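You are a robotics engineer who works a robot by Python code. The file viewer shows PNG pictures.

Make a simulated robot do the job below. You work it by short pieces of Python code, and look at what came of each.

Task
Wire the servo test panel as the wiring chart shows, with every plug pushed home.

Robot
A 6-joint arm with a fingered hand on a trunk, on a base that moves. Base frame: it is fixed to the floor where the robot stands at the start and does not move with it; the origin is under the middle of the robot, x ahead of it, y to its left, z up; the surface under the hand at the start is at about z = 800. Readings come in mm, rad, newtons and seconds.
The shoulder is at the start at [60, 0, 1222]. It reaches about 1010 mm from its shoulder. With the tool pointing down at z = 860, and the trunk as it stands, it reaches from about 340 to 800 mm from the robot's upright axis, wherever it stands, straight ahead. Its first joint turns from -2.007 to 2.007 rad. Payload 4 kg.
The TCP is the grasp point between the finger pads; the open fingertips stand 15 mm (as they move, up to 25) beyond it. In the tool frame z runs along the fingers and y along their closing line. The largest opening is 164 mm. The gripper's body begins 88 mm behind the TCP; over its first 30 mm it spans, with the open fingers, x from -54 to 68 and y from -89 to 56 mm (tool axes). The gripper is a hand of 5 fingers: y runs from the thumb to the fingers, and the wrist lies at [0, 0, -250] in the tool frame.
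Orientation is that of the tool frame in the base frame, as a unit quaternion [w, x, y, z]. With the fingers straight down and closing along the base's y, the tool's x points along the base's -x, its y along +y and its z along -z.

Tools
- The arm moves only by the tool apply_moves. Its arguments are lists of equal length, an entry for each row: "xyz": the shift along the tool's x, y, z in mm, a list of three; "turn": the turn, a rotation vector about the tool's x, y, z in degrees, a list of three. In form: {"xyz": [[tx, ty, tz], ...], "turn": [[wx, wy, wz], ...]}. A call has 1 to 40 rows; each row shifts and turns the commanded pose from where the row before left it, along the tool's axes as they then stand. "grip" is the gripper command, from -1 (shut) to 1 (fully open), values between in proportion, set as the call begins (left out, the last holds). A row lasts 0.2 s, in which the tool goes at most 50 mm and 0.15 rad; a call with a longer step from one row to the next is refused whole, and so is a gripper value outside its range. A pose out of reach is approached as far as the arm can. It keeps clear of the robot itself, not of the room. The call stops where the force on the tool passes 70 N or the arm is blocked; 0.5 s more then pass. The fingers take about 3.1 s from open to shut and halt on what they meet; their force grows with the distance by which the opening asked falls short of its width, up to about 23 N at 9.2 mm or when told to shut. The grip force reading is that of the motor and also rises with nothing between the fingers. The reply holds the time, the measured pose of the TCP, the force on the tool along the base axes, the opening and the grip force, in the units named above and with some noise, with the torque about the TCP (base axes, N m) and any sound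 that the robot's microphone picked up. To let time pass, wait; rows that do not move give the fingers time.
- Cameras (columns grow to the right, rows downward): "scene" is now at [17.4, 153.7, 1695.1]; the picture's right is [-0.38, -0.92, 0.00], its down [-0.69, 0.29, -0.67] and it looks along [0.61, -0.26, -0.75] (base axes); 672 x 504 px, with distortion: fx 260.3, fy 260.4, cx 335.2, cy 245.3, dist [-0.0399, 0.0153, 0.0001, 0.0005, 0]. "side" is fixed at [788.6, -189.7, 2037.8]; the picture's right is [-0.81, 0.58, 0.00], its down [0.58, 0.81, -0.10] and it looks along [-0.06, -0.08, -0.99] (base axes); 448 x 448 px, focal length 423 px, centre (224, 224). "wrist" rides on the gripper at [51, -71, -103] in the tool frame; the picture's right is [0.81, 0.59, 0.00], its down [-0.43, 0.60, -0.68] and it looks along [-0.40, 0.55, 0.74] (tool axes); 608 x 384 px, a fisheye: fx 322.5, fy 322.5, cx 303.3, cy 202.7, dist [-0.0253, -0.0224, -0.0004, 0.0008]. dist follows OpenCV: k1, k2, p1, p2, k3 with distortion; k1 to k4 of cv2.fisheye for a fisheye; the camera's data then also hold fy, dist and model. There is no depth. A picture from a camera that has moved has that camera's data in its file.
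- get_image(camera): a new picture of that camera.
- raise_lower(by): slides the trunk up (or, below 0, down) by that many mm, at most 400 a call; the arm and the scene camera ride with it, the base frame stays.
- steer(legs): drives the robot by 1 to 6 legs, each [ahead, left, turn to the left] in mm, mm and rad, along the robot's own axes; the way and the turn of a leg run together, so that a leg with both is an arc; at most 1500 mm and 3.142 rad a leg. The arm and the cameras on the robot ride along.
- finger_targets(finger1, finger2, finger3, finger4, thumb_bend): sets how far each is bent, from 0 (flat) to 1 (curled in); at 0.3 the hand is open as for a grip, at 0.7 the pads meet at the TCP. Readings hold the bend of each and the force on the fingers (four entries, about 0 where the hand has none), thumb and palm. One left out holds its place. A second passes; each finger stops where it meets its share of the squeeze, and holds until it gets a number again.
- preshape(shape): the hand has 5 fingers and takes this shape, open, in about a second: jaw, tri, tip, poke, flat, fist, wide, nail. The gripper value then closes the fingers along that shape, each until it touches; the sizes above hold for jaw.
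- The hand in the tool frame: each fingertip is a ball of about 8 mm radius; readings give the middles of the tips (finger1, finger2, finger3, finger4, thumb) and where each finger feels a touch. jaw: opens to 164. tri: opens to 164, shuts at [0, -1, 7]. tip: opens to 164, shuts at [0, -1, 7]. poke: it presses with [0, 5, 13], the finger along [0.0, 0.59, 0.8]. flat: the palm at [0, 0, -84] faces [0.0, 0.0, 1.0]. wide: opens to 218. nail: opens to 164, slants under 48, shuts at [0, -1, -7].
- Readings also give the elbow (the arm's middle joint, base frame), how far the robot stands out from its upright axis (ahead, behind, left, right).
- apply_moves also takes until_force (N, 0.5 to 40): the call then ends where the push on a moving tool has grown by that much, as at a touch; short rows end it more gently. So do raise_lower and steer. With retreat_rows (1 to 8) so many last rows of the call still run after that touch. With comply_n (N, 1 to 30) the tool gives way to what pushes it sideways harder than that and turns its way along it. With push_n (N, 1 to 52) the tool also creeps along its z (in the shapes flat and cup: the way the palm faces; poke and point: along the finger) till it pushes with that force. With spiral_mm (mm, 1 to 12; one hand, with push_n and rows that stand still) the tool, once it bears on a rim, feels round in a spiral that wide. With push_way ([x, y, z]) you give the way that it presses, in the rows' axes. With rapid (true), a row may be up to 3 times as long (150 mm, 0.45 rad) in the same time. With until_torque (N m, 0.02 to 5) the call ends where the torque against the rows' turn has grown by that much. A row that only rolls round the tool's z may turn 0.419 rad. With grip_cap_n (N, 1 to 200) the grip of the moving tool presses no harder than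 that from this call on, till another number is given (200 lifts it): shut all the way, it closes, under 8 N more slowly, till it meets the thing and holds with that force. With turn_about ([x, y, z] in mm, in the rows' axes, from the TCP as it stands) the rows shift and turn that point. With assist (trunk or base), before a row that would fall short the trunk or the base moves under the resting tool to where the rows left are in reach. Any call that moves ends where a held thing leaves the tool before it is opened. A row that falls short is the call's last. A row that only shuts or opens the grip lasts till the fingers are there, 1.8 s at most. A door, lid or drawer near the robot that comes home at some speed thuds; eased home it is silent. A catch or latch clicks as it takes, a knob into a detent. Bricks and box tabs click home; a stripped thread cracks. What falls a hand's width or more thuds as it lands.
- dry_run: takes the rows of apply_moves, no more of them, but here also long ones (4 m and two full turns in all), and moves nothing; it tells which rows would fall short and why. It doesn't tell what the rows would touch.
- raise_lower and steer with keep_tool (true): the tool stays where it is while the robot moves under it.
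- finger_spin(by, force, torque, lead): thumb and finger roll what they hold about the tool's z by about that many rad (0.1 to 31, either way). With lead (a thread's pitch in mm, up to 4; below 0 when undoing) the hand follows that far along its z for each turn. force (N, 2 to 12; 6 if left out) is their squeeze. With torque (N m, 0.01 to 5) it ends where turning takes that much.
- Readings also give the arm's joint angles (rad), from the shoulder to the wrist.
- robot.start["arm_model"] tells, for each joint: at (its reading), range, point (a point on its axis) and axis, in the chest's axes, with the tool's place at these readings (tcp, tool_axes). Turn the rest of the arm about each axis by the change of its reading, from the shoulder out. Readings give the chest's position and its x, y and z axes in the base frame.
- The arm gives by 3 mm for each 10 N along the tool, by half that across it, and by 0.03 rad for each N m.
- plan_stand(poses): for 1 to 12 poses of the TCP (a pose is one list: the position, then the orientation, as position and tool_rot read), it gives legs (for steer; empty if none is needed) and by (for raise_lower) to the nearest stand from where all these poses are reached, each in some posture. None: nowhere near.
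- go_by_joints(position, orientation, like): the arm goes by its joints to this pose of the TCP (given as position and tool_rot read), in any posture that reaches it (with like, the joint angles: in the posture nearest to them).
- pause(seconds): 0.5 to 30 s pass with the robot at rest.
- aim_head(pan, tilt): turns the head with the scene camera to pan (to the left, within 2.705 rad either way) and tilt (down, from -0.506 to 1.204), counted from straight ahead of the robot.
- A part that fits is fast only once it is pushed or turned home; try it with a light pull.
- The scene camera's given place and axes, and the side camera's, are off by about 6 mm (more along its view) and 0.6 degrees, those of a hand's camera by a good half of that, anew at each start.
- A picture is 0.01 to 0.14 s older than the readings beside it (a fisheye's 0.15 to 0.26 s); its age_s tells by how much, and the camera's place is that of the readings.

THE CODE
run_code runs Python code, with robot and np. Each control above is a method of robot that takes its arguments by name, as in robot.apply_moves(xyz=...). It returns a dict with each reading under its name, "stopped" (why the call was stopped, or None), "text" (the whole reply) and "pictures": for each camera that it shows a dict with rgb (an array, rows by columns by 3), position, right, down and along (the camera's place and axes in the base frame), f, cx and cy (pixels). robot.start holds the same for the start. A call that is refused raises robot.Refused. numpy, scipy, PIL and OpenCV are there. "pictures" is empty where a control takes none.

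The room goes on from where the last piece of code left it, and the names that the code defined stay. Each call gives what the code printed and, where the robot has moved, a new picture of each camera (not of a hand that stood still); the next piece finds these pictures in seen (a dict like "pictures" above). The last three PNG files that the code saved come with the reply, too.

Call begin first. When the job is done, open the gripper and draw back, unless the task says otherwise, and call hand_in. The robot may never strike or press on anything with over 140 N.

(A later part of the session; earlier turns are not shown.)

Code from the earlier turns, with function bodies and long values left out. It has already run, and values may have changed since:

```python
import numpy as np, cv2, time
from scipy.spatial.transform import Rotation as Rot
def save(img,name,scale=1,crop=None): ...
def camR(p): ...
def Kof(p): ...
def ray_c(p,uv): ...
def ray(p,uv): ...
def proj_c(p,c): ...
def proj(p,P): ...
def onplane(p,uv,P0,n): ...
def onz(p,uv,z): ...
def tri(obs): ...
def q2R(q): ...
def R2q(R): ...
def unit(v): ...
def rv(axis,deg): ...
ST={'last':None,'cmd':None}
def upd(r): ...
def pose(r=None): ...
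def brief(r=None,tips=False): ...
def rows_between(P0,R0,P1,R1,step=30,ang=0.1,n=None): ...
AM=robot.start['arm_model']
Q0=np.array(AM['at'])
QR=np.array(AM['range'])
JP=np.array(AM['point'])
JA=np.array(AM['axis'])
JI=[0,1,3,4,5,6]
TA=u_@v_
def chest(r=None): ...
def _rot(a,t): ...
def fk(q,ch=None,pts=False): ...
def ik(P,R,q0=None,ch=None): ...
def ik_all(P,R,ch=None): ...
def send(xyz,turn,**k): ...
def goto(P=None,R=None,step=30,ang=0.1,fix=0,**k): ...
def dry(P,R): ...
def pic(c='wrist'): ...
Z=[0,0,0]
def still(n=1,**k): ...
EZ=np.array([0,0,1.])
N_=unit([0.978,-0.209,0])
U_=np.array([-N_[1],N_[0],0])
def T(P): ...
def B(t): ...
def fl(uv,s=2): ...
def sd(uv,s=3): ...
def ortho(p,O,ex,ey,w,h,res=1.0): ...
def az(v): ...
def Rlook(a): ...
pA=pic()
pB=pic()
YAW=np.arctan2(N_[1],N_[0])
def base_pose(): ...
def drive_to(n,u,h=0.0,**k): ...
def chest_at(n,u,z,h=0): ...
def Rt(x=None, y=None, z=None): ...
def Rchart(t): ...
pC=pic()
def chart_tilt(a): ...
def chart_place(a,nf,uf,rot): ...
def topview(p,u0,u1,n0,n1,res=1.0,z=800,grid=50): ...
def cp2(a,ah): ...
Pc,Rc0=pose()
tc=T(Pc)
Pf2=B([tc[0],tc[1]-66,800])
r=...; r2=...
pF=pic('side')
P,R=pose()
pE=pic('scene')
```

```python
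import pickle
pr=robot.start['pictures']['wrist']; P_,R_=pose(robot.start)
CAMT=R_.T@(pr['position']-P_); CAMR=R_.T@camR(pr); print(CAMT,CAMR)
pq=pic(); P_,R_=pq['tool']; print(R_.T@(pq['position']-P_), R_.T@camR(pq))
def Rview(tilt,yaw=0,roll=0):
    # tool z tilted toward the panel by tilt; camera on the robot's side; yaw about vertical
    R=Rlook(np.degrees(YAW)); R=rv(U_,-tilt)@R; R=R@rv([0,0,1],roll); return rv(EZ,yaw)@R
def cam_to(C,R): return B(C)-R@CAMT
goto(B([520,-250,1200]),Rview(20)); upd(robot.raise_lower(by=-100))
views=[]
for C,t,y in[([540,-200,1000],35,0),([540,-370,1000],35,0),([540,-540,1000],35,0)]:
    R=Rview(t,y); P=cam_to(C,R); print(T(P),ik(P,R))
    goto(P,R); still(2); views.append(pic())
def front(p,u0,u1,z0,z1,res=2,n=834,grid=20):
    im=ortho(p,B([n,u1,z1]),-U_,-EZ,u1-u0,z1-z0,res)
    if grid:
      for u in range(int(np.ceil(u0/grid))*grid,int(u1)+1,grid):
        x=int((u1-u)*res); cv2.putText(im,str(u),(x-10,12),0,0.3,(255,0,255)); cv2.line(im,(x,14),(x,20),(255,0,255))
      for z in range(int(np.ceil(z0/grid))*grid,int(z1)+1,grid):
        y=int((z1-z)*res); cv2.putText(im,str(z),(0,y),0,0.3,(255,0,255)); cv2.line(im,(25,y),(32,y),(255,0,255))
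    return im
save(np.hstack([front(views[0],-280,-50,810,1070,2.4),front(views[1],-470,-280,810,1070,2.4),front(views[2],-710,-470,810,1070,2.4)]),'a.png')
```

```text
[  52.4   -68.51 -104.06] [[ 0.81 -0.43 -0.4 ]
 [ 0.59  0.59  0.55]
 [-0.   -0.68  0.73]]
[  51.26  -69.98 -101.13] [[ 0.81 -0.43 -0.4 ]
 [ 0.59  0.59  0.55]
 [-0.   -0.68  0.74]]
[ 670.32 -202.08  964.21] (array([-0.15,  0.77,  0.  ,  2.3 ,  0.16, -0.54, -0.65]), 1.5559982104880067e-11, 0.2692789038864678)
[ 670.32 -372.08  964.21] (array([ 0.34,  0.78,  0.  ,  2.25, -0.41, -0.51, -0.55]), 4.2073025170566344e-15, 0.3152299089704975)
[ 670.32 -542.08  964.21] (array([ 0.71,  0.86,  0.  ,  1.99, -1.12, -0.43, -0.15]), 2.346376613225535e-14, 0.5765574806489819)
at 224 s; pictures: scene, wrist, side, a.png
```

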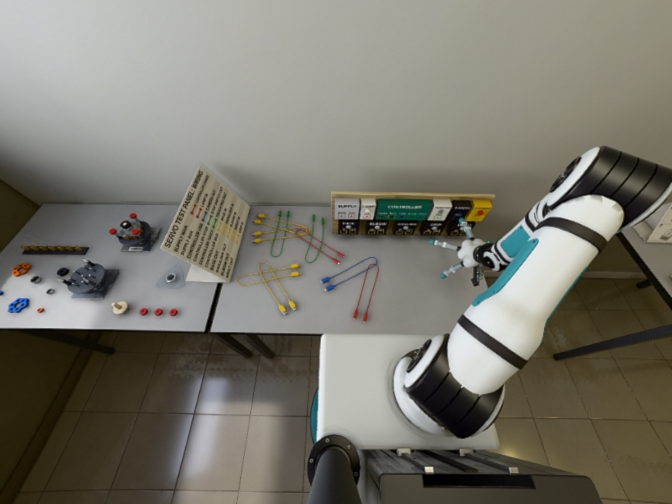

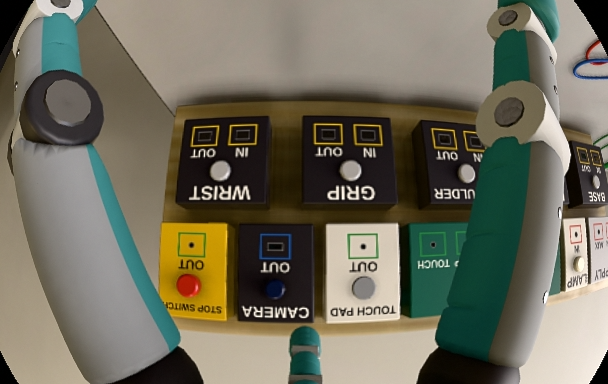

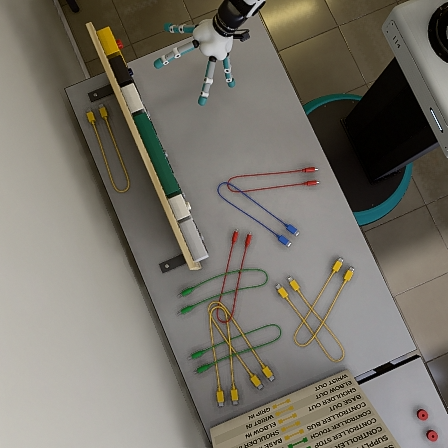

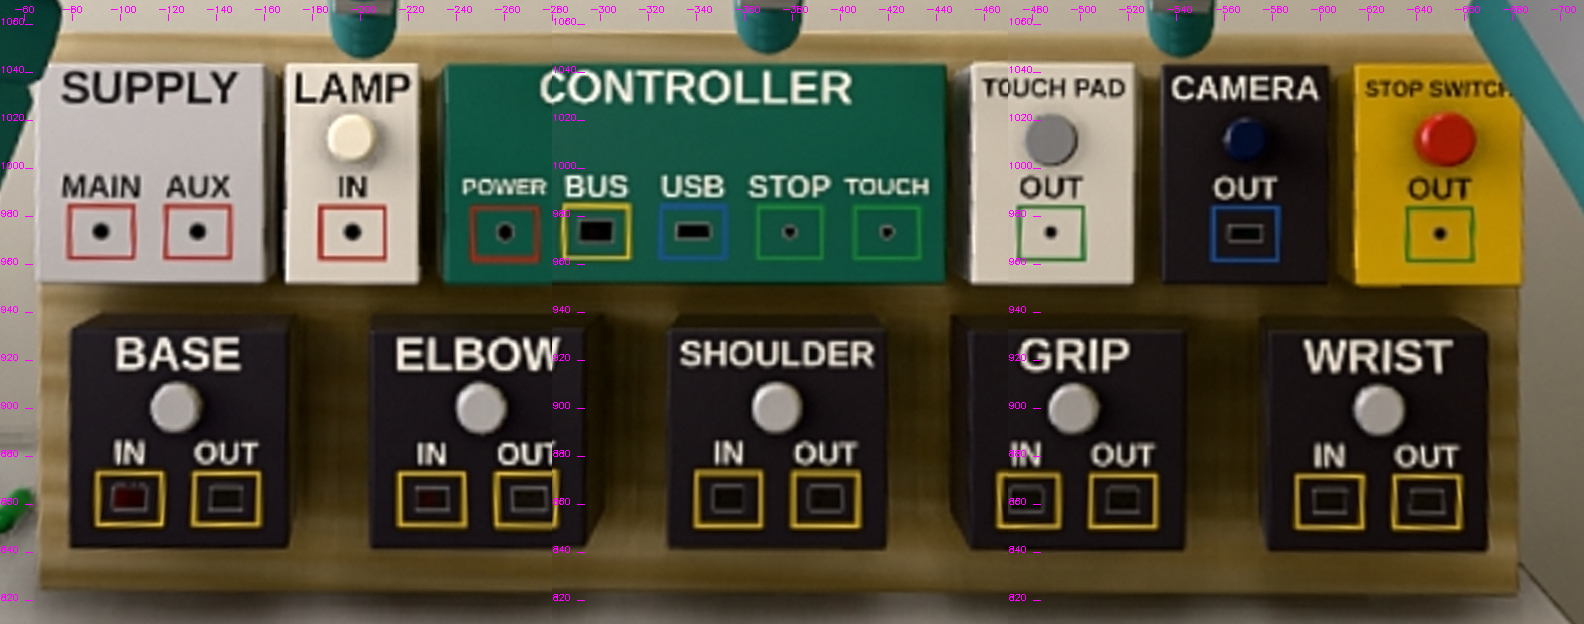

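```python
def log(tag):
    r=ST['last']; p=pic(); P,R=pose(); Pk,Rk=fk(r['joint angles'])
    Rcam=camR(p)@CAMR.T; Pc=p['position']-Rcam@np.array([51,-71,-103.])
    print(tag,'tcp',T(P),'fk',T(Pk),'cam',T(Pc),'drot',np.degrees(Rot.from_matrix(R.T@Rcam).as_rotvec()), r['chest position']); return p
L=[]
for i in range(4):
    still(1); L.append(log('still'))
for i in range(3):
    upd(robot.pause(seconds=2)); L.append(log('pause'))
P,R=pose()
for d in ([0,10,0],[0,-10,0],[0,0,10],[0,0,-10],[-10,0,0],[10,0,0],[0,1,0],[0,1,0],[0,1,0],[0,-3,0]):
    send([(R.T@B(d)).tolist()],[Z]); L.append(log(str(d)))
ref=front(L[0],-660,-460,840,1040,3,grid=0)
def shift(a,b):
    a=cv2.cvtColor(a,cv2.COLOR_RGB2GRAY).astype(np.float32); b=cv2.cvtColor(b,cv2.COLOR_RGB2GRAY).astype(np.float32)
    w=np.eye(2,3,dtype=np.float32)
    _,w=cv2.findTransformECC(a,b,w,cv2.MOTION_TRANSLATION,(3,100,1e-5),None,5); return w[:,2]
for p in L: print(shift(ref,front(p,-660,-460,840,1040,3,grid=0))/3,end=' ')
```

```text
still tcp [ 670.29 -543.52  961.7 ] fk [ 670.63 -543.29  962.44] cam [ 670.65 -542.55  961.84] drot [ 0.19  0.19 -0.12] [74.6, -273.4, 1341.9]
still tcp [ 670.31 -543.62  961.7 ] fk [ 670.63 -543.29  962.44] cam [ 670.67 -542.65  961.84] drot [ 0.19  0.18 -0.12] [74.6, -273.4, 1341.9]
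still tcp [ 670.31 -543.62  961.6 ] fk [ 670.63 -543.29  962.44] cam [ 670.56 -542.57  961.85] drot [ 0.19  0.19 -0.12] [74.6, -273.4, 1341.9]
still tcp [ 670.29 -543.52  961.6 ] fk [ 670.63 -543.29  962.44] cam [ 670.56 -542.57  961.84] drot [ 0.19  0.19 -0.12] [74.6, -273.4, 1341.9]
pause tcp [ 670.29 -543.52  961.7 ] fk [ 670.63 -543.29  962.44] cam [ 670.65 -542.55  961.84] drot [ 0.19  0.19 -0.12] [74.6, -273.4, 1341.9]
pause tcp [ 670.31 -543.62  961.7 ] fk [ 670.63 -543.29  962.44] cam [ 670.65 -542.55  961.84] drot [ 0.19  0.19 -0.12] [74.6, -273.4, 1341.9]
pause tcp [ 670.29 -543.52  961.6 ] fk [ 670.63 -543.29  962.44] cam [ 670.56 -542.57  961.85] drot [ 0.19  0.19 -0.12] [74.6, -273.4, 1341.9]
[0, 10, 0] tcp [ 670.53 -533.65  963.4 ] fk [ 670.33 -532.09  962.99] cam [ 670.19 -531.16  963.62] drot [ 0.19  0.06 -0.2 ] [74.7, -273.0, 1341.9]
[0, -10, 0] tcp [ 669.23 -543.34  963.2 ] fk [ 669.87 -542.98  962.89] cam [ 669.45 -543.94  964.1 ] drot [ 0.16  0.05 -0.1 ] [74.6, -273.4, 1341.9]
[0, 0, 10] tcp [ 671.28 -545.77  973.1 ] fk [ 669.44 -545.01  973.4 ] cam [ 667.75 -544.69  973.64] drot [ 0.28  0.14 -0.04] [74.3, -273.2, 1341.9]
[0, 0, -10] tcp [ 669.18 -545.5   963.3 ] fk [ 670.32 -544.14  963.51] cam [ 668.08 -543.92  962.98] drot [ 0.16  0.12 -0.04] [74.6, -273.5, 1341.9]
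[-10, 0, 0] tcp [ 660.96 -545.31  963.3 ] fk [ 660.79 -544.76  963.38] cam [ 659.38 -545.51  963.42] drot [ 0.04 -0.07 -0.09] [74.3, -273.5, 1341.9]
[10, 0, 0] tcp [ 670.65 -544.26  963.9 ] fk [ 670.6  -543.51  963.33] cam [ 668.96 -543.19  963.76] drot [ 0.1   0.12 -0.11] [74.6, -273.4, 1341.9]
[0, 1, 0] tcp [ 670.57 -543.87  963.9 ] fk [ 670.41 -543.51  963.98] cam [ 668.76 -542.77  963.7 ] drot [ 0.09  0.11 -0.08] [74.6, -273.4, 1341.9]
[0, 1, 0] tcp [ 669.11 -542.34  964.4 ] fk [ 669.87 -541.41  963.19] cam [ 669.12 -542.79  963.38] drot [ 0.18  0.08 -0.11] [74.6, -273.4, 1341.9]
[0, 1, 0] tcp [ 670.2  -542.62  964.6 ] fk [ 669.43 -541.01  964.09] cam [ 668.61 -539.67  964.88] drot [ 0.12  0.02 -0.1 ] [74.6, -273.4, 1341.9]
[0, -3, 0] tcp [ 669.88 -544.02  965.5 ] fk [ 671.08 -544.25  965.12] cam [ 670.01 -544.31  964.52] drot [ 0.13 -0.03 -0.13] [74.5, -273.5, 1341.9]
[-0. -0.] [-0.34  0.02] [-0.39  0.02] [-0.37  0.03] [-0.4   0.02] [-0.4   0.02] [-0.38  0.03] [-6.06 -2.22] [ 1.05 -1.62] [ 1.11 -7.47] [-0.65 -0.23] [ 1.37 -0.56] [-0.47 -1.13] [-1.26 -0.62] [-0.58 -0.2 ] [-1.97 -1.91] [ 1.63 -0.55]
at 237 s; pictures: scene, wrist, side
```

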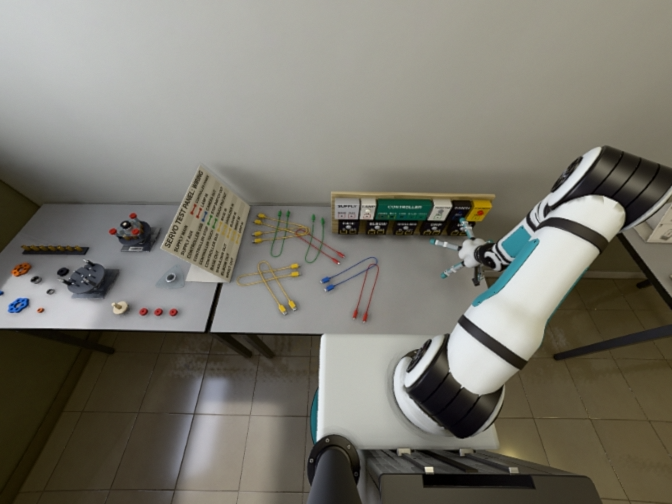

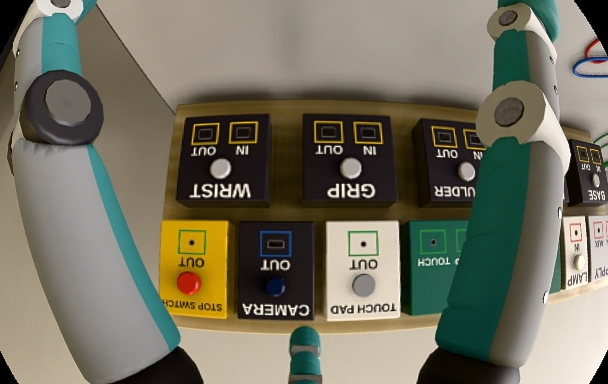

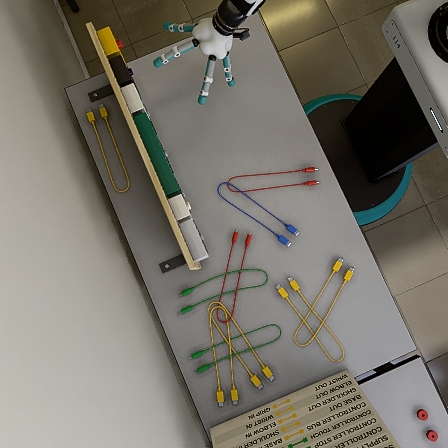

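```python
def snap(c='wrist',wait=0.5):
    if wait: upd(robot.pause(seconds=wait))
    p=pic(c)
    if c=='wrist':
        r=ST['last']; P,R=pose(); Pk,Rk=fk(r['joint angles']); Rc=camR(p)@CAMR.T; Pc=p['position']-Rc@CAMT
        Rm=Rot.from_matrix([R,Rk,Rc]).mean().as_matrix(); Pm=(P+Pk+Pc)/3
        p['raw']=(P,R,Pk,Rk,Pc,Rc); p['tool']=(Pm,Rm); p['tips']=np.array(r['fingertips']); p['q']=r['joint angles']
        setcam(p,Pm,Rm)
    return p
def setcam(p,P,R):
    p['position']=P+R@CAMT; C=R@CAMR; p['right'],p['down'],p['along']=C[:,0],C[:,1],C[:,2]
CAMT=np.array([51,-71,-103.]); u_,s_,v_=np.linalg.svd(np.mean([q['tool'][1].T@camR(q) for q in L+views],0)); CAMR=u_@v_
print(CAMR.round(4), np.mean([q['tool'][1].T@(q['position']-q['tool'][0]) for q in L[6:]+views+[pA,pB,pC]],0))
goto(B([600,-300,1000]),Rview(10))
close=[]
R=Rview(0,-30); goto(B([590,-15,900]),R); goto(B([590,-15,835]),R,step=15); close.append(snap()); brief()
goto(B([590,-15,880]),R); R=Rview(0,30); goto(B([495,110,880]),R); goto(B([495,110,835]),R,step=15); close.append(snap()); brief()
save(close[0]['rgb'][::-1,::-1],'a.png',4,(180,130,440,330)); save(close[1]['rgb'][::-1,::-1],'b.png',4,(180,130,440,330))
```

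```text
[[ 0.81 -0.43 -0.4 ]
 [ 0.59  0.6   0.55]
 [-0.   -0.68  0.74]] [  51.62  -71.   -103.36]
t 243.7 pos [542.8, -296.1, 935.2] F [-0.4, -0.7, 0.3] T [-0.04, 0.01, 0.0] w 216.9 gf 0.1 stop None q [-0.171, 0.745, 0.0, 2.211, -2.798, -0.07, 2.564]
  + ['mean force: [-0.3, 0.07, -0.01]']
t 248.6 pos [510.3, -25.2, 851.7] F [-0.3, -0.2, -0.1] T [-0.03, 0.03, 0.03] w 216.9 gf 0.0 stop None q [-0.785, 1.037, 0.0, 1.888, -2.859, -0.187, 2.578]
  + ['mean force: [-0.34, 0.2, 0.02]']
at 249 s; pictures: scene, wrist, side, a.png, b.png
```

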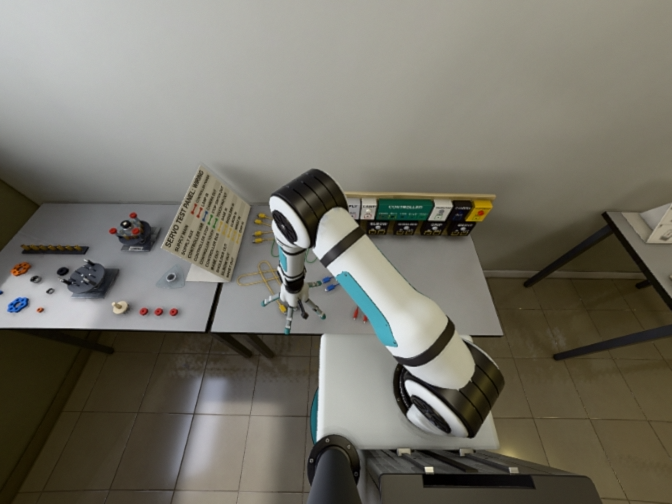

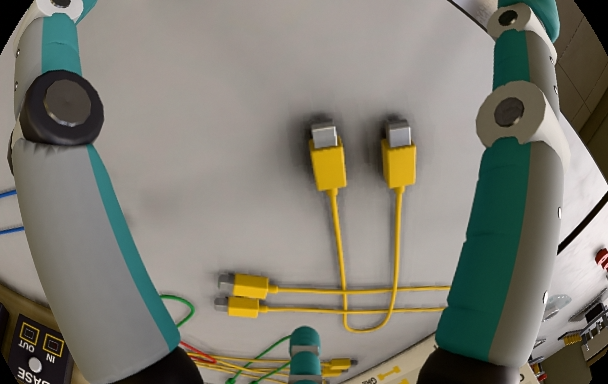

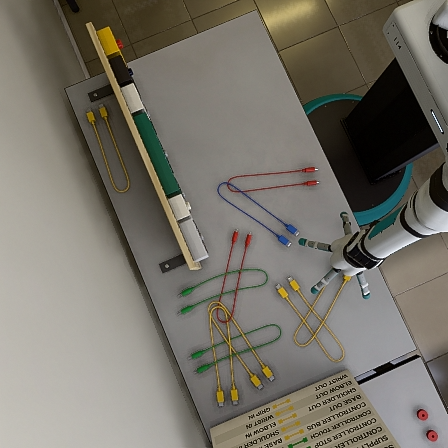

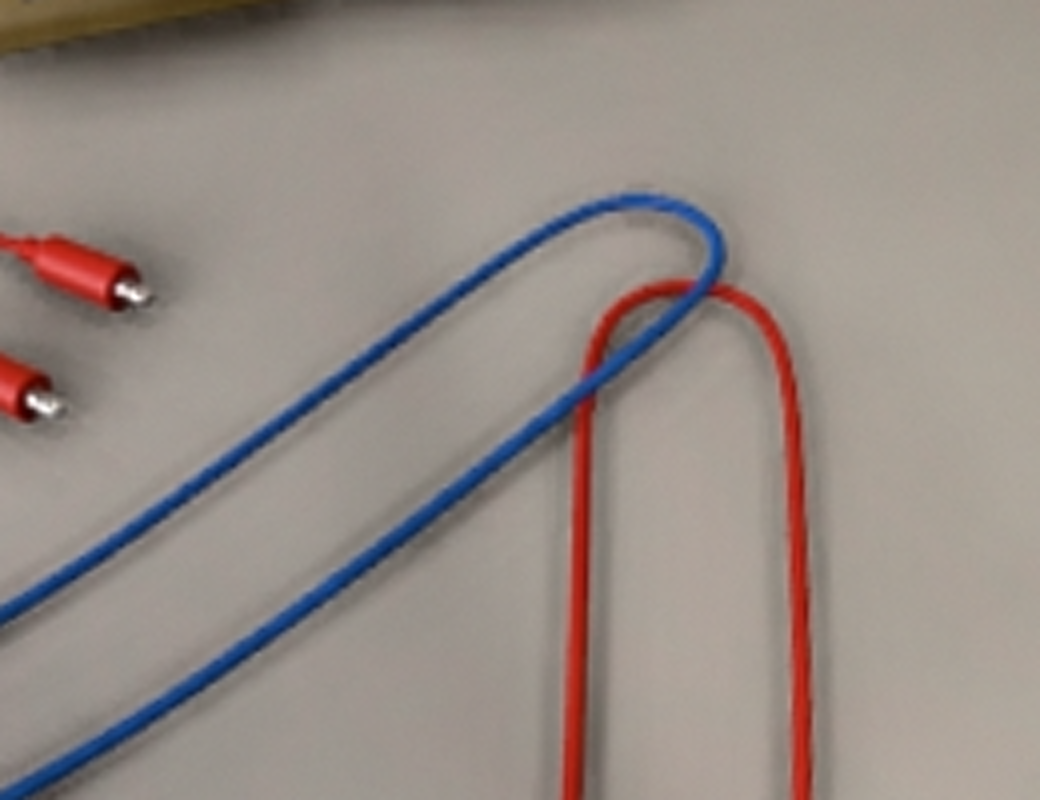

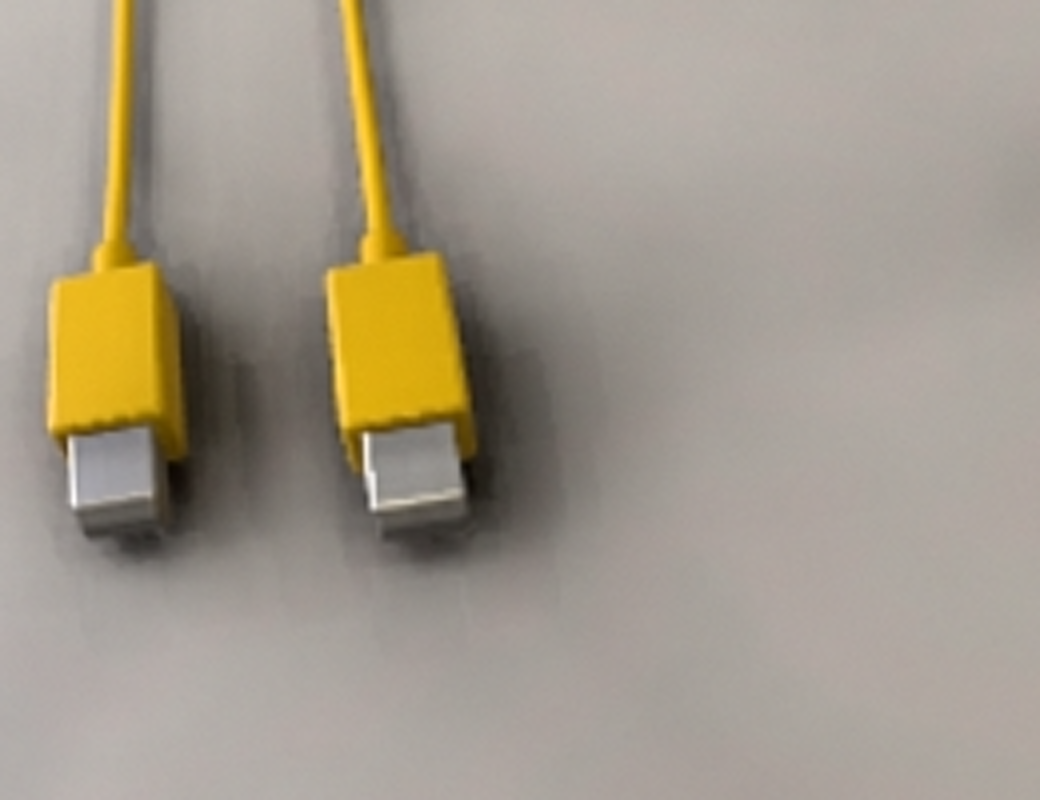

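```python
lib4 = r'''
SH=JP[1].copy(); h0=unit([JP[5][0]-SH[0],JP[5][1]-SH[1],0])
def _2d(v): return np.array([v@h0,v[2]])
e0=_2d(JP[3]-SH); f0=_2d(JP[5]-JP[3]); LU=np.linalg.norm(e0); LF=np.linalg.norm(f0)
ae0=np.arctan2(e0[1],e0[0]); af0=np.arctan2(f0[1],f0[0]); az0=np.arctan2(h0[1],h0[0])
a5=unit(JA[4]); a6=unit(JA[5]); a6=unit(a6-a5*(a6@a5)); WB=np.array([a5,a6,np.cross(a5,a6)]).T
WOFF=TA.T@(JP[5]-np.array(AM['tcp']))
def wrap(a): return (a+np.pi)%(2*np.pi)-np.pi
def ika(P,R,ch=None):
    cp,cR=ch or chest(); Rl=cR.T@R; W=cR.T@(P+R@WOFF-cp)-SH
    a=np.arctan2(W[1],W[0]); r=np.hypot(W[0],W[1]); D=np.hypot(r,W[2])
    if D>LU+LF-0.5 or D<abs(LU-LF)+1: return []
    s=np.arctan2(W[2],r); ae=s+np.arccos((LU**2+D**2-LF**2)/(2*LU*D)); af=s-np.arccos((LF**2+D**2-LU**2)/(2*LF*D))
    q1=Q0[0]-wrap(a-az0); q2=Q0[1]-(ae-ae0); q4=Q0[3]-((af-ae)-(af0-ae0))
    Ra=_rot(JA[0],q1-Q0[0])@_rot(JA[1],q2-Q0[1])@_rot(JA[3],q4-Q0[3])
    M=WB.T@(Ra.T@Rl@TA.T@_rot(a6,Q0[5]))@WB
    out=[]
    for sg in(1,-1):
        b=sg*np.arccos(np.clip(M[0,0],-1,1)); al=np.arctan2(sg*M[1,0],-sg*M[2,0]); ga=np.arctan2(sg*M[0,1],sg*M[0,2])
        out.append(np.array([q1,q2,0,q4,wrap(al+Q0[4]),b,wrap(ga+Q0[6])]))
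    return out
def margin(q): return float(np.min(np.minimum(q[JI]-QR[JI,0],QR[JI,1]-q[JI])))
def track(poses,q=None,ch=None):
    """follow poses continuously; returns joint list, least limit margin, biggest joint step"""
    q=np.array(ST['last']['joint angles'] if q is None else q,float); ch=ch or chest(); qs=[]; m=9; js=0
    for P,R in poses:
        S=ika(P,R,ch)
        if not S: return qs,-9,9
        S=[q+wrap(s-q) for s in S]; s=min(S,key=lambda s:np.abs(s-q).max())
        js=max(js,np.abs(s-q).max()); q=s; qs.append(q); m=min(m,margin(q))
    return qs,m,js
def line(P0,R0,P1,R1,step=30,ang=0.1,n=None):
    w=Rot.from_matrix(R0.T@R1).as_rotvec(); d=np.array(P1,float)-P0
    if n is None: n=int(max(1,np.ceil(np.linalg.norm(d)/step),np.ceil(np.linalg.norm(w)/ang)))
    return [(P0+d*i/n,R0@Rot.from_rotvec(w*i/n).as_matrix()) for i in range(1,n+1)]
def poses2rows(P0,R0,poses):
    xyz=[];turn=[]
    for P,R in poses:
        xyz.append((R0.T@(P-P0)).tolist()); turn.append(np.degrees(Rot.from_matrix(R0.T@R).as_rotvec()).tolist()); P0,R0=P,R
    return xyz,turn
def pose2():
    P,R=pose(); Pk,Rk=fk(ST['last']['joint angles']); return (P+Pk)/2, Rot.from_matrix([R,Rk]).mean().as_matrix()
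class PathErr(Exception): pass
def follow(poses,start=None,check=True,**k):
    P0,R0=start or pose2()
    if check:
        qs,m,js=track(poses)
        if m<0.03 or js>0.45: raise PathErr('path margin %.2f step %.2f last %s'%(m,js,qs[-1] if qs else None))
    xyz,turn=poses2rows(P0,R0,poses); r=send(xyz,turn,**k)
    if not r['stopped']:
        P,R=pose(); e=np.linalg.norm(P-poses[-1][0])
        if e>10 and not any(x in k for x in('push_n','comply_n')): raise PathErr('fell short by %.0f: %s'%(e,r['text']))
    return r
def goto(P=None,R=None,step=30,ang=0.1,**k):
    P0,R0=pose2(); P=P0 if P is None else np.array(P,float); R=R0 if R is None else R
    return follow(line(P0,R0,P,R,step,ang),(P0,R0),**k)
def jpath(q1,q0=None,ch=None,step=30,ang=0.1,dq=0.15):
    q0=np.array(ST['last']['joint angles'] if q0 is None else q0,float); q1=np.array(q1,float); ch=ch or chest()
    n=int(max(1,np.ceil(np.abs(q1-q0).max()/dq)))
    while True:
        ps=[fk(q0+(q1-q0)*i/n,ch) for i in range(n+1)]
        d=max(np.linalg.norm(a[0]-b[0]) for a,b in zip(ps,ps[1:])); w=max(Rot.from_matrix(a[1].T@b[1]).magnitude() for a,b in zip(ps,ps[1:]))
        if d<=step and w<=ang: return ps[1:]
        n=int(np.ceil(n*max(d/step,w/ang)*1.02))
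def rel(d,**k):
    """shift in table frame, relative to the commanded pose"""
    P,R=pose2(); d=B(d); step=k.pop('step',20); n=int(max(1,np.ceil(np.linalg.norm(d)/step)))
    return follow([(P+d*i/n,R) for i in range(1,n+1)],(P,R),**k)
'''
open('lib4.py','w').write(lib4); exec(lib4)
print(LU,LF,WOFF)
P,R=pose(); print(ST['last']['joint angles'],ika(P,R))
rng=np.random.default_rng(0)
for i in range(3):
    q=rng.uniform(QR[:,0]*0.8,QR[:,1]*0.8); q[1]=0.7;q[3]=1.5; print(q,ika(*fk(q)))
r=upd(robot.raise_lower(by=110)); brief()
print(T(pose()[0]),ST['last']['trunk travel left (down, up)'])
```

```text
354.92817282326115 406.0673932534582 [  -0.07    0.08 -250.  ]
[-0.785, 1.037, 0.0, 1.888, -2.859, -0.187, 2.578] [array([-0.78,  1.04,  0.  ,  1.88,  0.28,  0.19, -0.57]), array([-0.78,  1.04,  0.  ,  1.88, -2.86, -0.19,  2.58])]
[0.43 0.7  0.   1.5  1.43 0.93 0.51] [array([0.43, 0.7 , 0.  , 1.5 , 1.43, 0.93, 0.51]), array([ 0.43,  0.7 ,  0.  ,  1.5 , -1.71, -0.93, -2.63])]
[ 0.72  0.7   0.    1.5  -2.28  0.81 -2.24] [array([ 0.72,  0.7 ,  0.  ,  1.5 , -2.28,  0.81, -2.24]), array([ 0.72,  0.7 ,  0.  ,  1.5 ,  0.86, -0.81,  0.9 ])]
[ 0.72  0.7   0.    1.5  -0.92 -0.17 -2.27] [array([0.72, 0.7 , 0.  , 1.5 , 2.23, 0.17, 0.87]), array([ 0.72,  0.7 ,  0.  ,  1.5 , -0.92, -0.17, -2.27])]
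t 250.5 pos [508.8, -24.7, 961.5] F [-0.1, 0.2, 0.1] T [0.03, -0.03, -0.01] w 216.9 gf 0.1 stop None q [-0.785, 1.026, 0.0, 1.895, -2.864, -0.19, 2.583]
[502.73  82.18 961.5 ] [-979.0, 11.0]
at 250 s; pictures: scene, wrist, side
```

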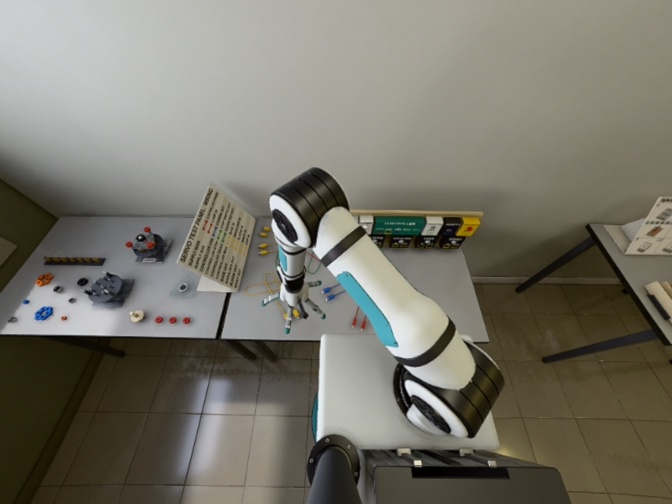

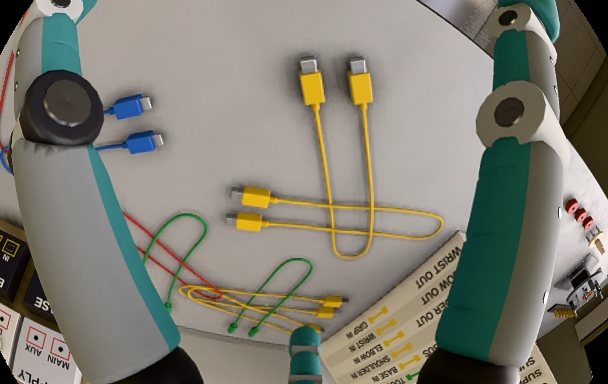

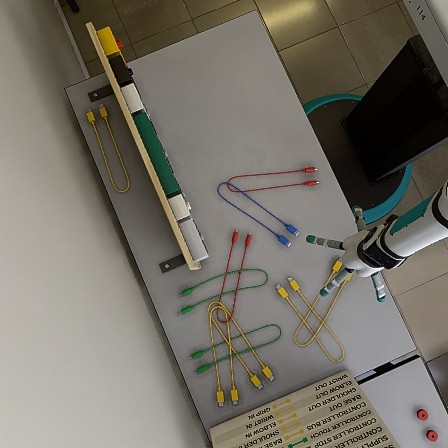

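```python
R=Rview(0,30); P=B([520,60,1080])
S=ika(P,R); print(S)
r=upd(robot.go_by_joints(position=P.tolist(),orientation=R2q(R),like=S[0].tolist())); brief()
def ft(**k): return upd(robot.finger_targets(**k))
def tplane(p,azd,off,r0=-40,r1=130,z0=-100,z1=30,res=3):
    P,R=p['tool']; a=np.radians(azd); er=np.array([np.cos(a),np.sin(a),0]); et=np.array([-np.sin(a),np.cos(a),0])
    im=ortho(p,P+R@(er*r0+et*off+EZ*z1),R@er,-R@EZ,r1-r0,z1-z0,res)
    for r in range(r0,r1,20):
        x=int((r-r0)*res); cv2.putText(im,str(r),(x-8,12),0,0.35,(255,0,255)); 
        for z in range(z0,z1,20): cv2.circle(im,(x,int((z1-z)*res)),1,(255,0,255))
    for z in range(z0,z1,20): cv2.putText(im,str(z),(0,int((z1-z)*res)),0,0.35,(255,0,255))
    return im
upd(robot.preshape(shape='tri'))
ft(finger1=0,finger2=0,finger3=0,finger4=0,thumb_bend=0)
FP={}
for b in [0,0.3,0.5,0.6,0.65,0.7,0.75,0.8,0.85,0.9,0.95,1.0]:
    ft(finger1=b); p=snap(); FP[b]=p; t=p['tips'][0]; print(b,ST['last']['bend'],t,t@[0.951,-0.309,0])
ims=[tplane(FP[b],-18,-8) for b in [0.3,0.6,0.7,0.8,0.9,1.0]]
save(np.vstack([np.hstack(ims[:3]),np.hstack(ims[3:])]),'a.png')
```

```text
[array([-0.75,  0.72,  0.  ,  2.03,  0.  ,  0.39, -0.41]), array([-0.75,  0.72,  0.  ,  2.03, -3.14, -0.39,  2.73])]
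t 255.7 pos [520.8, -50.0, 1080.1] F [-0.4, -0.1, -0.2] T [0.02, 0.07, 0.04] w 216.9 gf 0.1 stop None q [-0.757, 0.721, 0.0, 2.028, -0.007, 0.389, -0.389]
0 [0.04, 0.0, 0.0, 0.0, 0.0] [110.8 -36.3  -9.3] 116.58749999999999
0.3 [0.3, 0.0, 0.0, 0.0, 0.0] [ 86.5 -28.1   5.2] 90.9444
0.5 [0.47, 0.0, 0.0, 0.0, 0.0] [ 52.2 -17.8   8.9] 55.1424
0.6 [0.6, 0.0, 0.0, 0.0, 0.0] [27.3 -8.6  6.9] 28.619699999999998
0.65 [0.65, 0.0, 0.0, 0.0, 0.0] [18.7 -5.8  7.3] 19.5759
0.7 [0.7, 0.0, 0.0, 0.0, 0.0] [ 8.4 -2.2  6.7] 8.6682
0.75 [0.75, 0.0, 0.0, 0.0, 0.0] [-1.4  0.2  0.1] -1.3932
0.8 [0.8, 0.0, 0.0, 0.0, 0.0] [-8.2  2.3 -7.8] -8.508899999999999
0.85 [0.85, 0.0, 0.0, 0.0, 0.0] [-14.    3.9 -17.2] -14.5191
0.9 [0.9, 0.0, 0.0, 0.0, 0.0] [-16.5   4.8 -27.4] -17.174699999999998
0.95 [0.95, 0.0, 0.0, 0.0, 0.0] [-18.2   6.2 -37. ] -19.224
1.0 [1.0, 0.0, 0.0, 0.0, 0.0] [-20.3   6.8 -46.8] -21.406499999999998
at 275 s; pictures: scene, wrist, side, a.png
```

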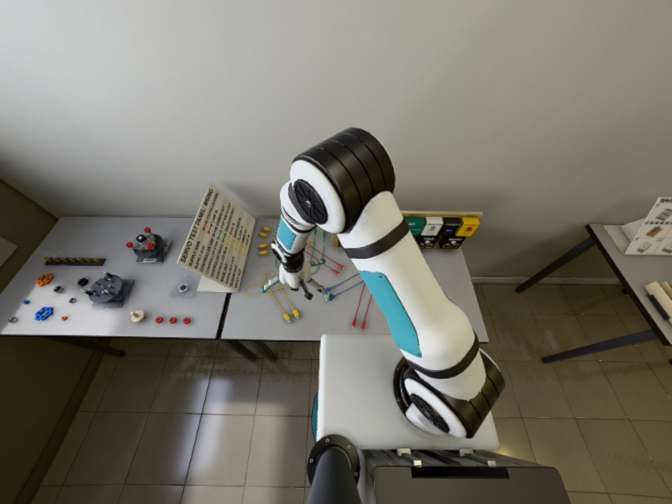

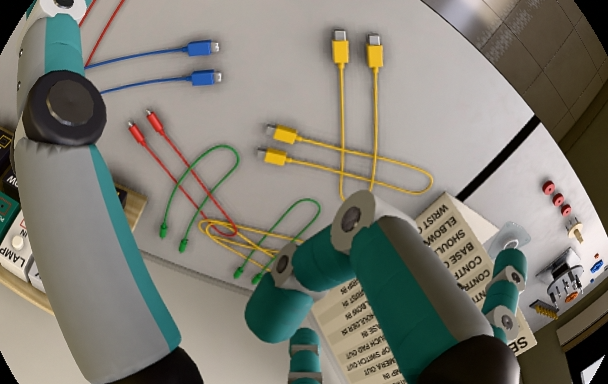

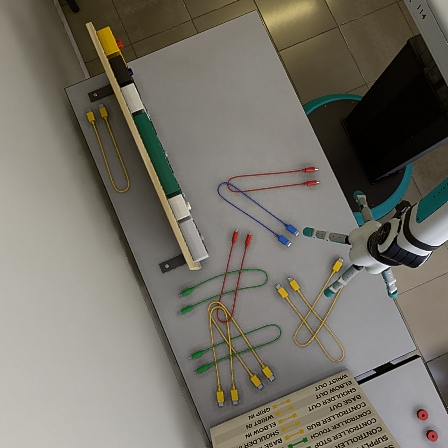

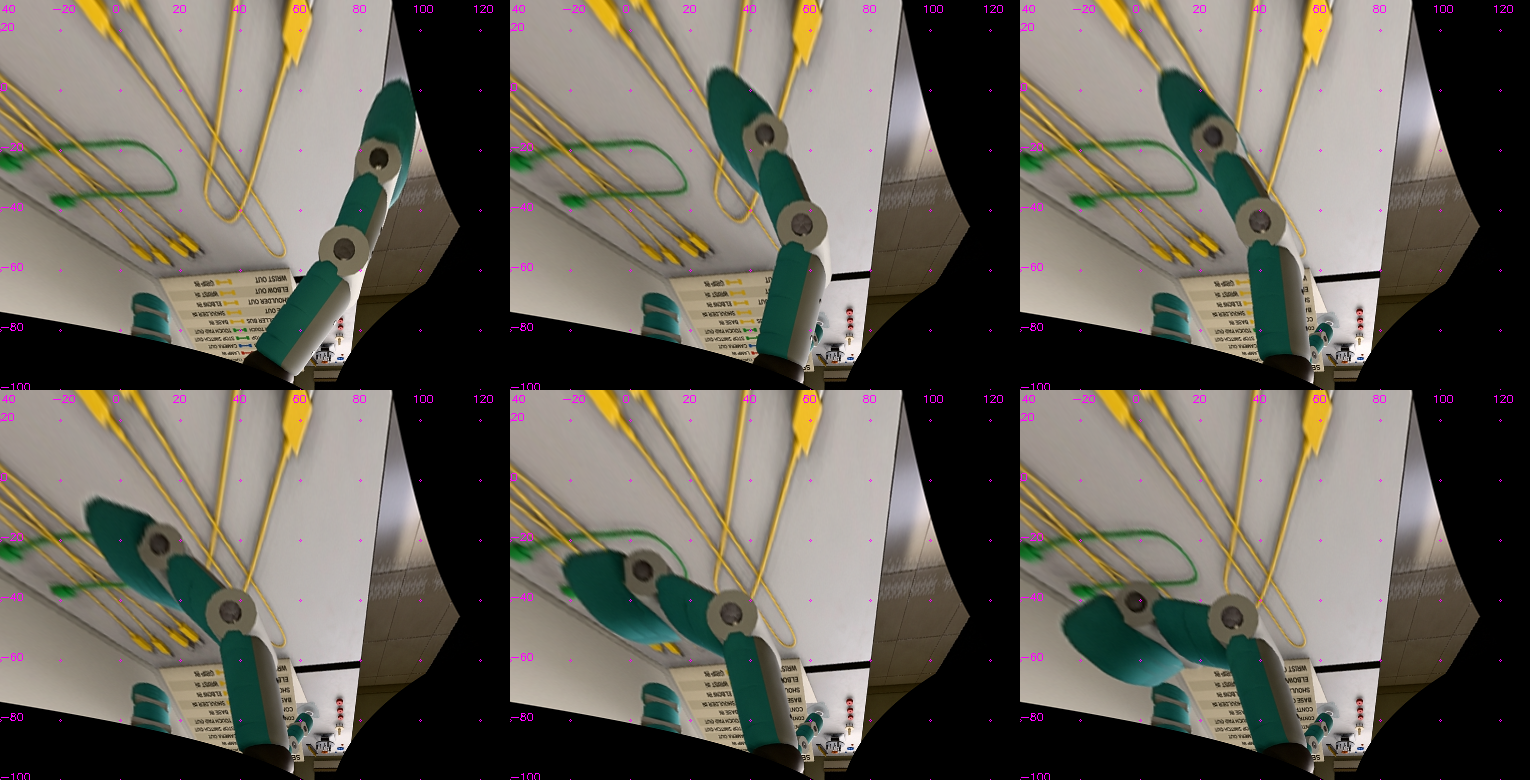

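```python
def fs(tag=''):
    r=ST['last']; print(tag,'bend',r['bend'],'ff',r['finger forces'],'w',r['width'],'gf',r['grip_force'],'tips',r['fingertips'], r.get('touch'))
ft(finger1=1.0); fs()
ft(finger4=0.88); upd(robot.pause(seconds=1.5)); fs()
ft(finger2=0.84); upd(robot.pause(seconds=1.5)); fs()
ims=[]
for b in (0.6,0.64,0.66,0.68,0.7,0.75):
    ft(finger3=b,thumb_bend=b); p=snap(wait=1); fs(b); ims.append(p['rgb']); print(np.linalg.norm(p['tips'][2]-p['tips'][4])-16)
save(np.vstack([np.hstack(ims[i:i+2]) for i in (0,4)]),'a.png')
```

```text
bend [1.0, 0.0, 0.0, 0.0, 0.0] ff [0.0, 0.0, 0.0, 0.0, 0.0, 0.0] w 116.6 gf 0.1 tips [[-20.3, 6.8, -46.8], [68.6, 95.0, -11.1], [-69.4, 95.2, -10.4], [-114.8, -37.0, -12.6], [-0.4, -118.6, -13.5]] None
 bend [1.0, 0.0, 0.0, 0.65, 0.0] ff [0.1, 0.0, 0.1, 0.0, 0.0, 0.0] w 116.4 gf 0.1 tips [[-20.3, 6.8, -46.8], [68.6, 95.0, -11.1], [-69.4, 95.2, -10.4], [-16.3, -6.6, 6.2], [-0.4, -118.6, -13.5]] None
 bend [1.0, 0.7, 0.0, 0.86, 0.0] ff [0.0, 0.0, 0.1, 0.1, 0.0, 0.0] w 116.9 gf 0.0 tips [[-19.9, 7.5, -48.4], [8.7, 10.7, -0.1], [-69.4, 95.2, -10.4], [12.5, 4.9, -19.7], [-0.4, -118.6, -13.5]] None
0.6 bend [1.0, 0.78, 0.57, 0.87, 0.6] ff [0.0, 0.0, 0.1, 0.0, 0.0, 0.0] w 53.5 gf 0.2 tips [[-19.9, 7.5, -48.4], [-2.1, -2.3, -6.8], [-18.5, 26.9, 9.2], [14.7, 3.0, -21.3], [1.1, -28.3, 7.3]] None
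42.60725211098026
0.64 bend [1.0, 0.78, 0.64, 0.87, 0.65] ff [0.0, 0.1, 0.0, 0.0, 0.0, 0.1] w 45.8 gf 0.1 tips [[-19.9, 7.5, -48.4], [-2.1, -2.3, -6.8], [-12.2, 15.8, 5.9], [14.7, 3.0, -21.3], [-0.1, -16.2, 3.5]] None
18.295334959728855
0.66 bend [1.0, 0.78, 0.66, 0.87, 0.68] ff [0.1, 0.0, 0.1, 0.0, 0.0, 0.1] w 45.8 gf 0.1 tips [[-19.9, 7.5, -48.4], [-2.1, -2.3, -6.8], [-10.3, 13.1, 5.7], [14.7, 3.0, -21.3], [-0.1, -14.3, 4.8]] None
13.250811954542389
0.68 bend [1.0, 0.78, 0.68, 0.87, 0.7] ff [0.0, 0.1, 0.0, 0.0, 0.0, 0.0] w 46.2 gf 0.1 tips [[-19.9, 7.5, -48.4], [-2.1, -2.3, -6.8], [-6.9, 9.5, 6.6], [14.7, 3.0, -21.3], [0.2, -11.6, 5.6]] None
6.2849725151277696
0.7 bend [1.0, 0.78, 0.69, 0.87, 0.7] ff [0.1, 0.0, 0.0, 0.0, 0.0, 0.0] w 46.2 gf 0.2 tips [[-19.9, 7.5, -48.4], [-4.2, -2.1, -7.3], [-5.0, 7.8, 6.1], [14.7, 3.0, -21.3], [-0.1, -9.9, 7.5]] None
2.419011917038329
0.75 bend [1.0, 0.79, 0.71, 0.87, 0.7] ff [0.1, 0.1, 0.0, 0.1, 0.1, 0.0] w 45.3 gf 0.0 tips [[-20.4, 6.3, -48.7], [-4.7, -2.3, -7.9], [-3.3, 7.0, 4.6], [15.7, 2.7, -22.8], [-0.1, -7.4, 5.6]] None
-1.214872337379024
at 294 s; pictures: scene, wrist, side, a.png
```

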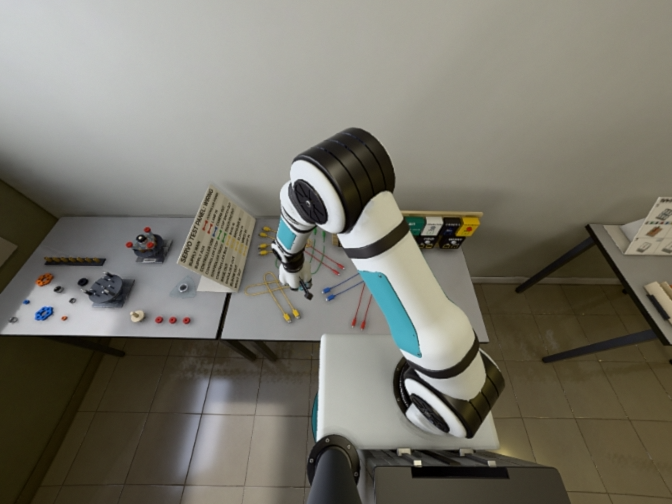

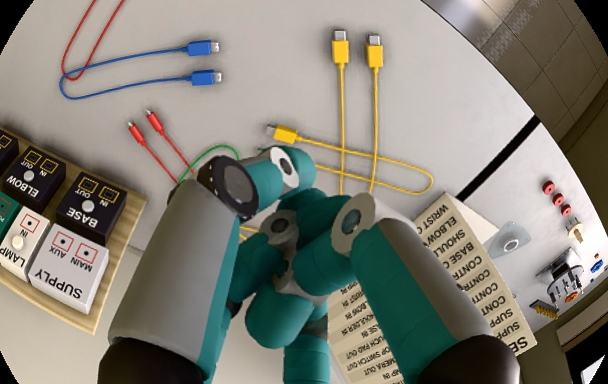

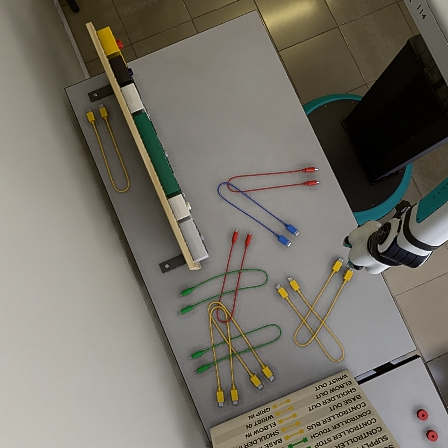

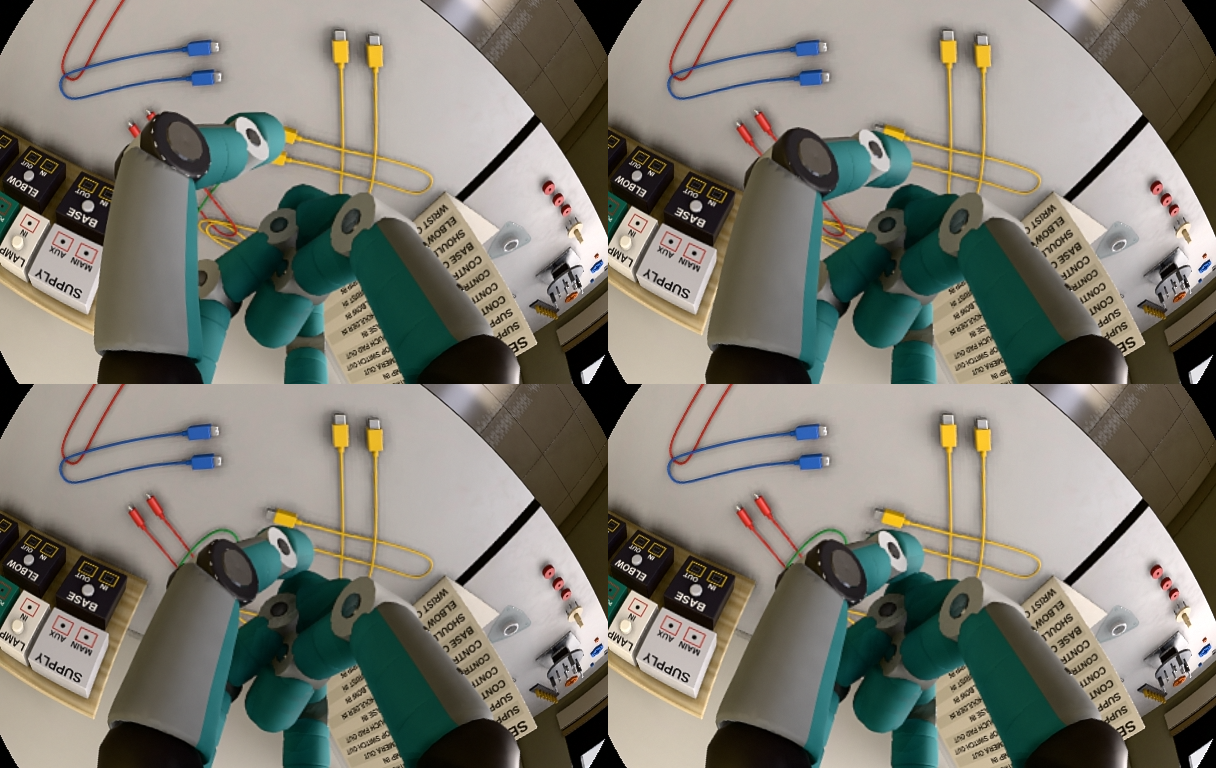

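```python
def fw(t=1.5,**k):
    ft(**k); upd(robot.pause(seconds=t))
FW=np.array([np.cos(np.radians(18)),np.sin(np.radians(18)),0]); LT=np.array([-FW[1],FW[0],0])
def rep(tag):
    t=np.array(ST['last']['fingertips']); th=np.radians(35)
    h=(6-t[:,2])*np.cos(th)+(t@FW+5)*np.sin(th)
    print(tag,ST['last']['bend'],'h',h[[0,1,3]],'tips',t[[0,1,3]].tolist())
ft(finger3=0.55,thumb_bend=0.55)
for order in [('finger4','finger1','finger2'),('finger4','finger2','finger1'),('finger2','finger1','finger4'),('finger1','finger2','finger4'),('finger2','finger4','finger1')]:
    fw(1.5,finger1=0.55,finger2=0.55,finger4=0.55)
    for f in order: fw(2.0,**{f:1.0})
    rep(order)
fw(1.5,finger1=0.55,finger2=0.55,finger4=0.55)
fw(2.5,finger1=1,finger2=1,finger4=1); rep('all')
```

```text
('finger4', 'finger1', 'finger2') [0.9, 0.8, 0.55, 1.0, 0.55] h [23.86 17.6  64.44] tips [[-14.9, 3.9, -28.7], [-1.1, 0.1, -12.7], [22.2, 7.3, -52.8]]
('finger4', 'finger2', 'finger1') [0.79, 0.9, 0.55, 1.0, 0.56] h [16.79 23.84 64.93] tips [[-0.9, -1.4, -11.9], [-9.5, -11.4, -28.4], [22.3, 7.0, -53.4]]
('finger2', 'finger1', 'finger4') [0.92, 1.0, 0.55, 0.79, 0.55] h [25.3  41.78 18.16] tips [[-16.2, 5.4, -31.0], [-14.2, -18.7, -55.0], [0.5, 1.1, -12.1]]
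('finger1', 'finger2', 'finger4') [1.0, 0.91, 0.55, 0.79, 0.55] h [41.7  26.53 18.23] tips [[-21.6, 6.9, -54.3], [-9.1, -14.1, -32.0], [0.9, -0.2, -12.2]]
('finger2', 'finger4', 'finger1') [0.79, 1.0, 0.55, 0.9, 0.55] h [16.7  38.9  39.58] tips [[0.0, 1.3, -10.6], [-13.3, -18.3, -50.8], [14.4, 3.8, -28.4]]
all [0.76, 0.75, 0.55, 0.76, 0.55] h [16.27 17.   11.06] tips [[5.4, -4.3, -7.7], [1.7, 7.0, -8.6], [-5.5, -2.0, -8.1]]
at 363 s; pictures: scene, wrist, side
```

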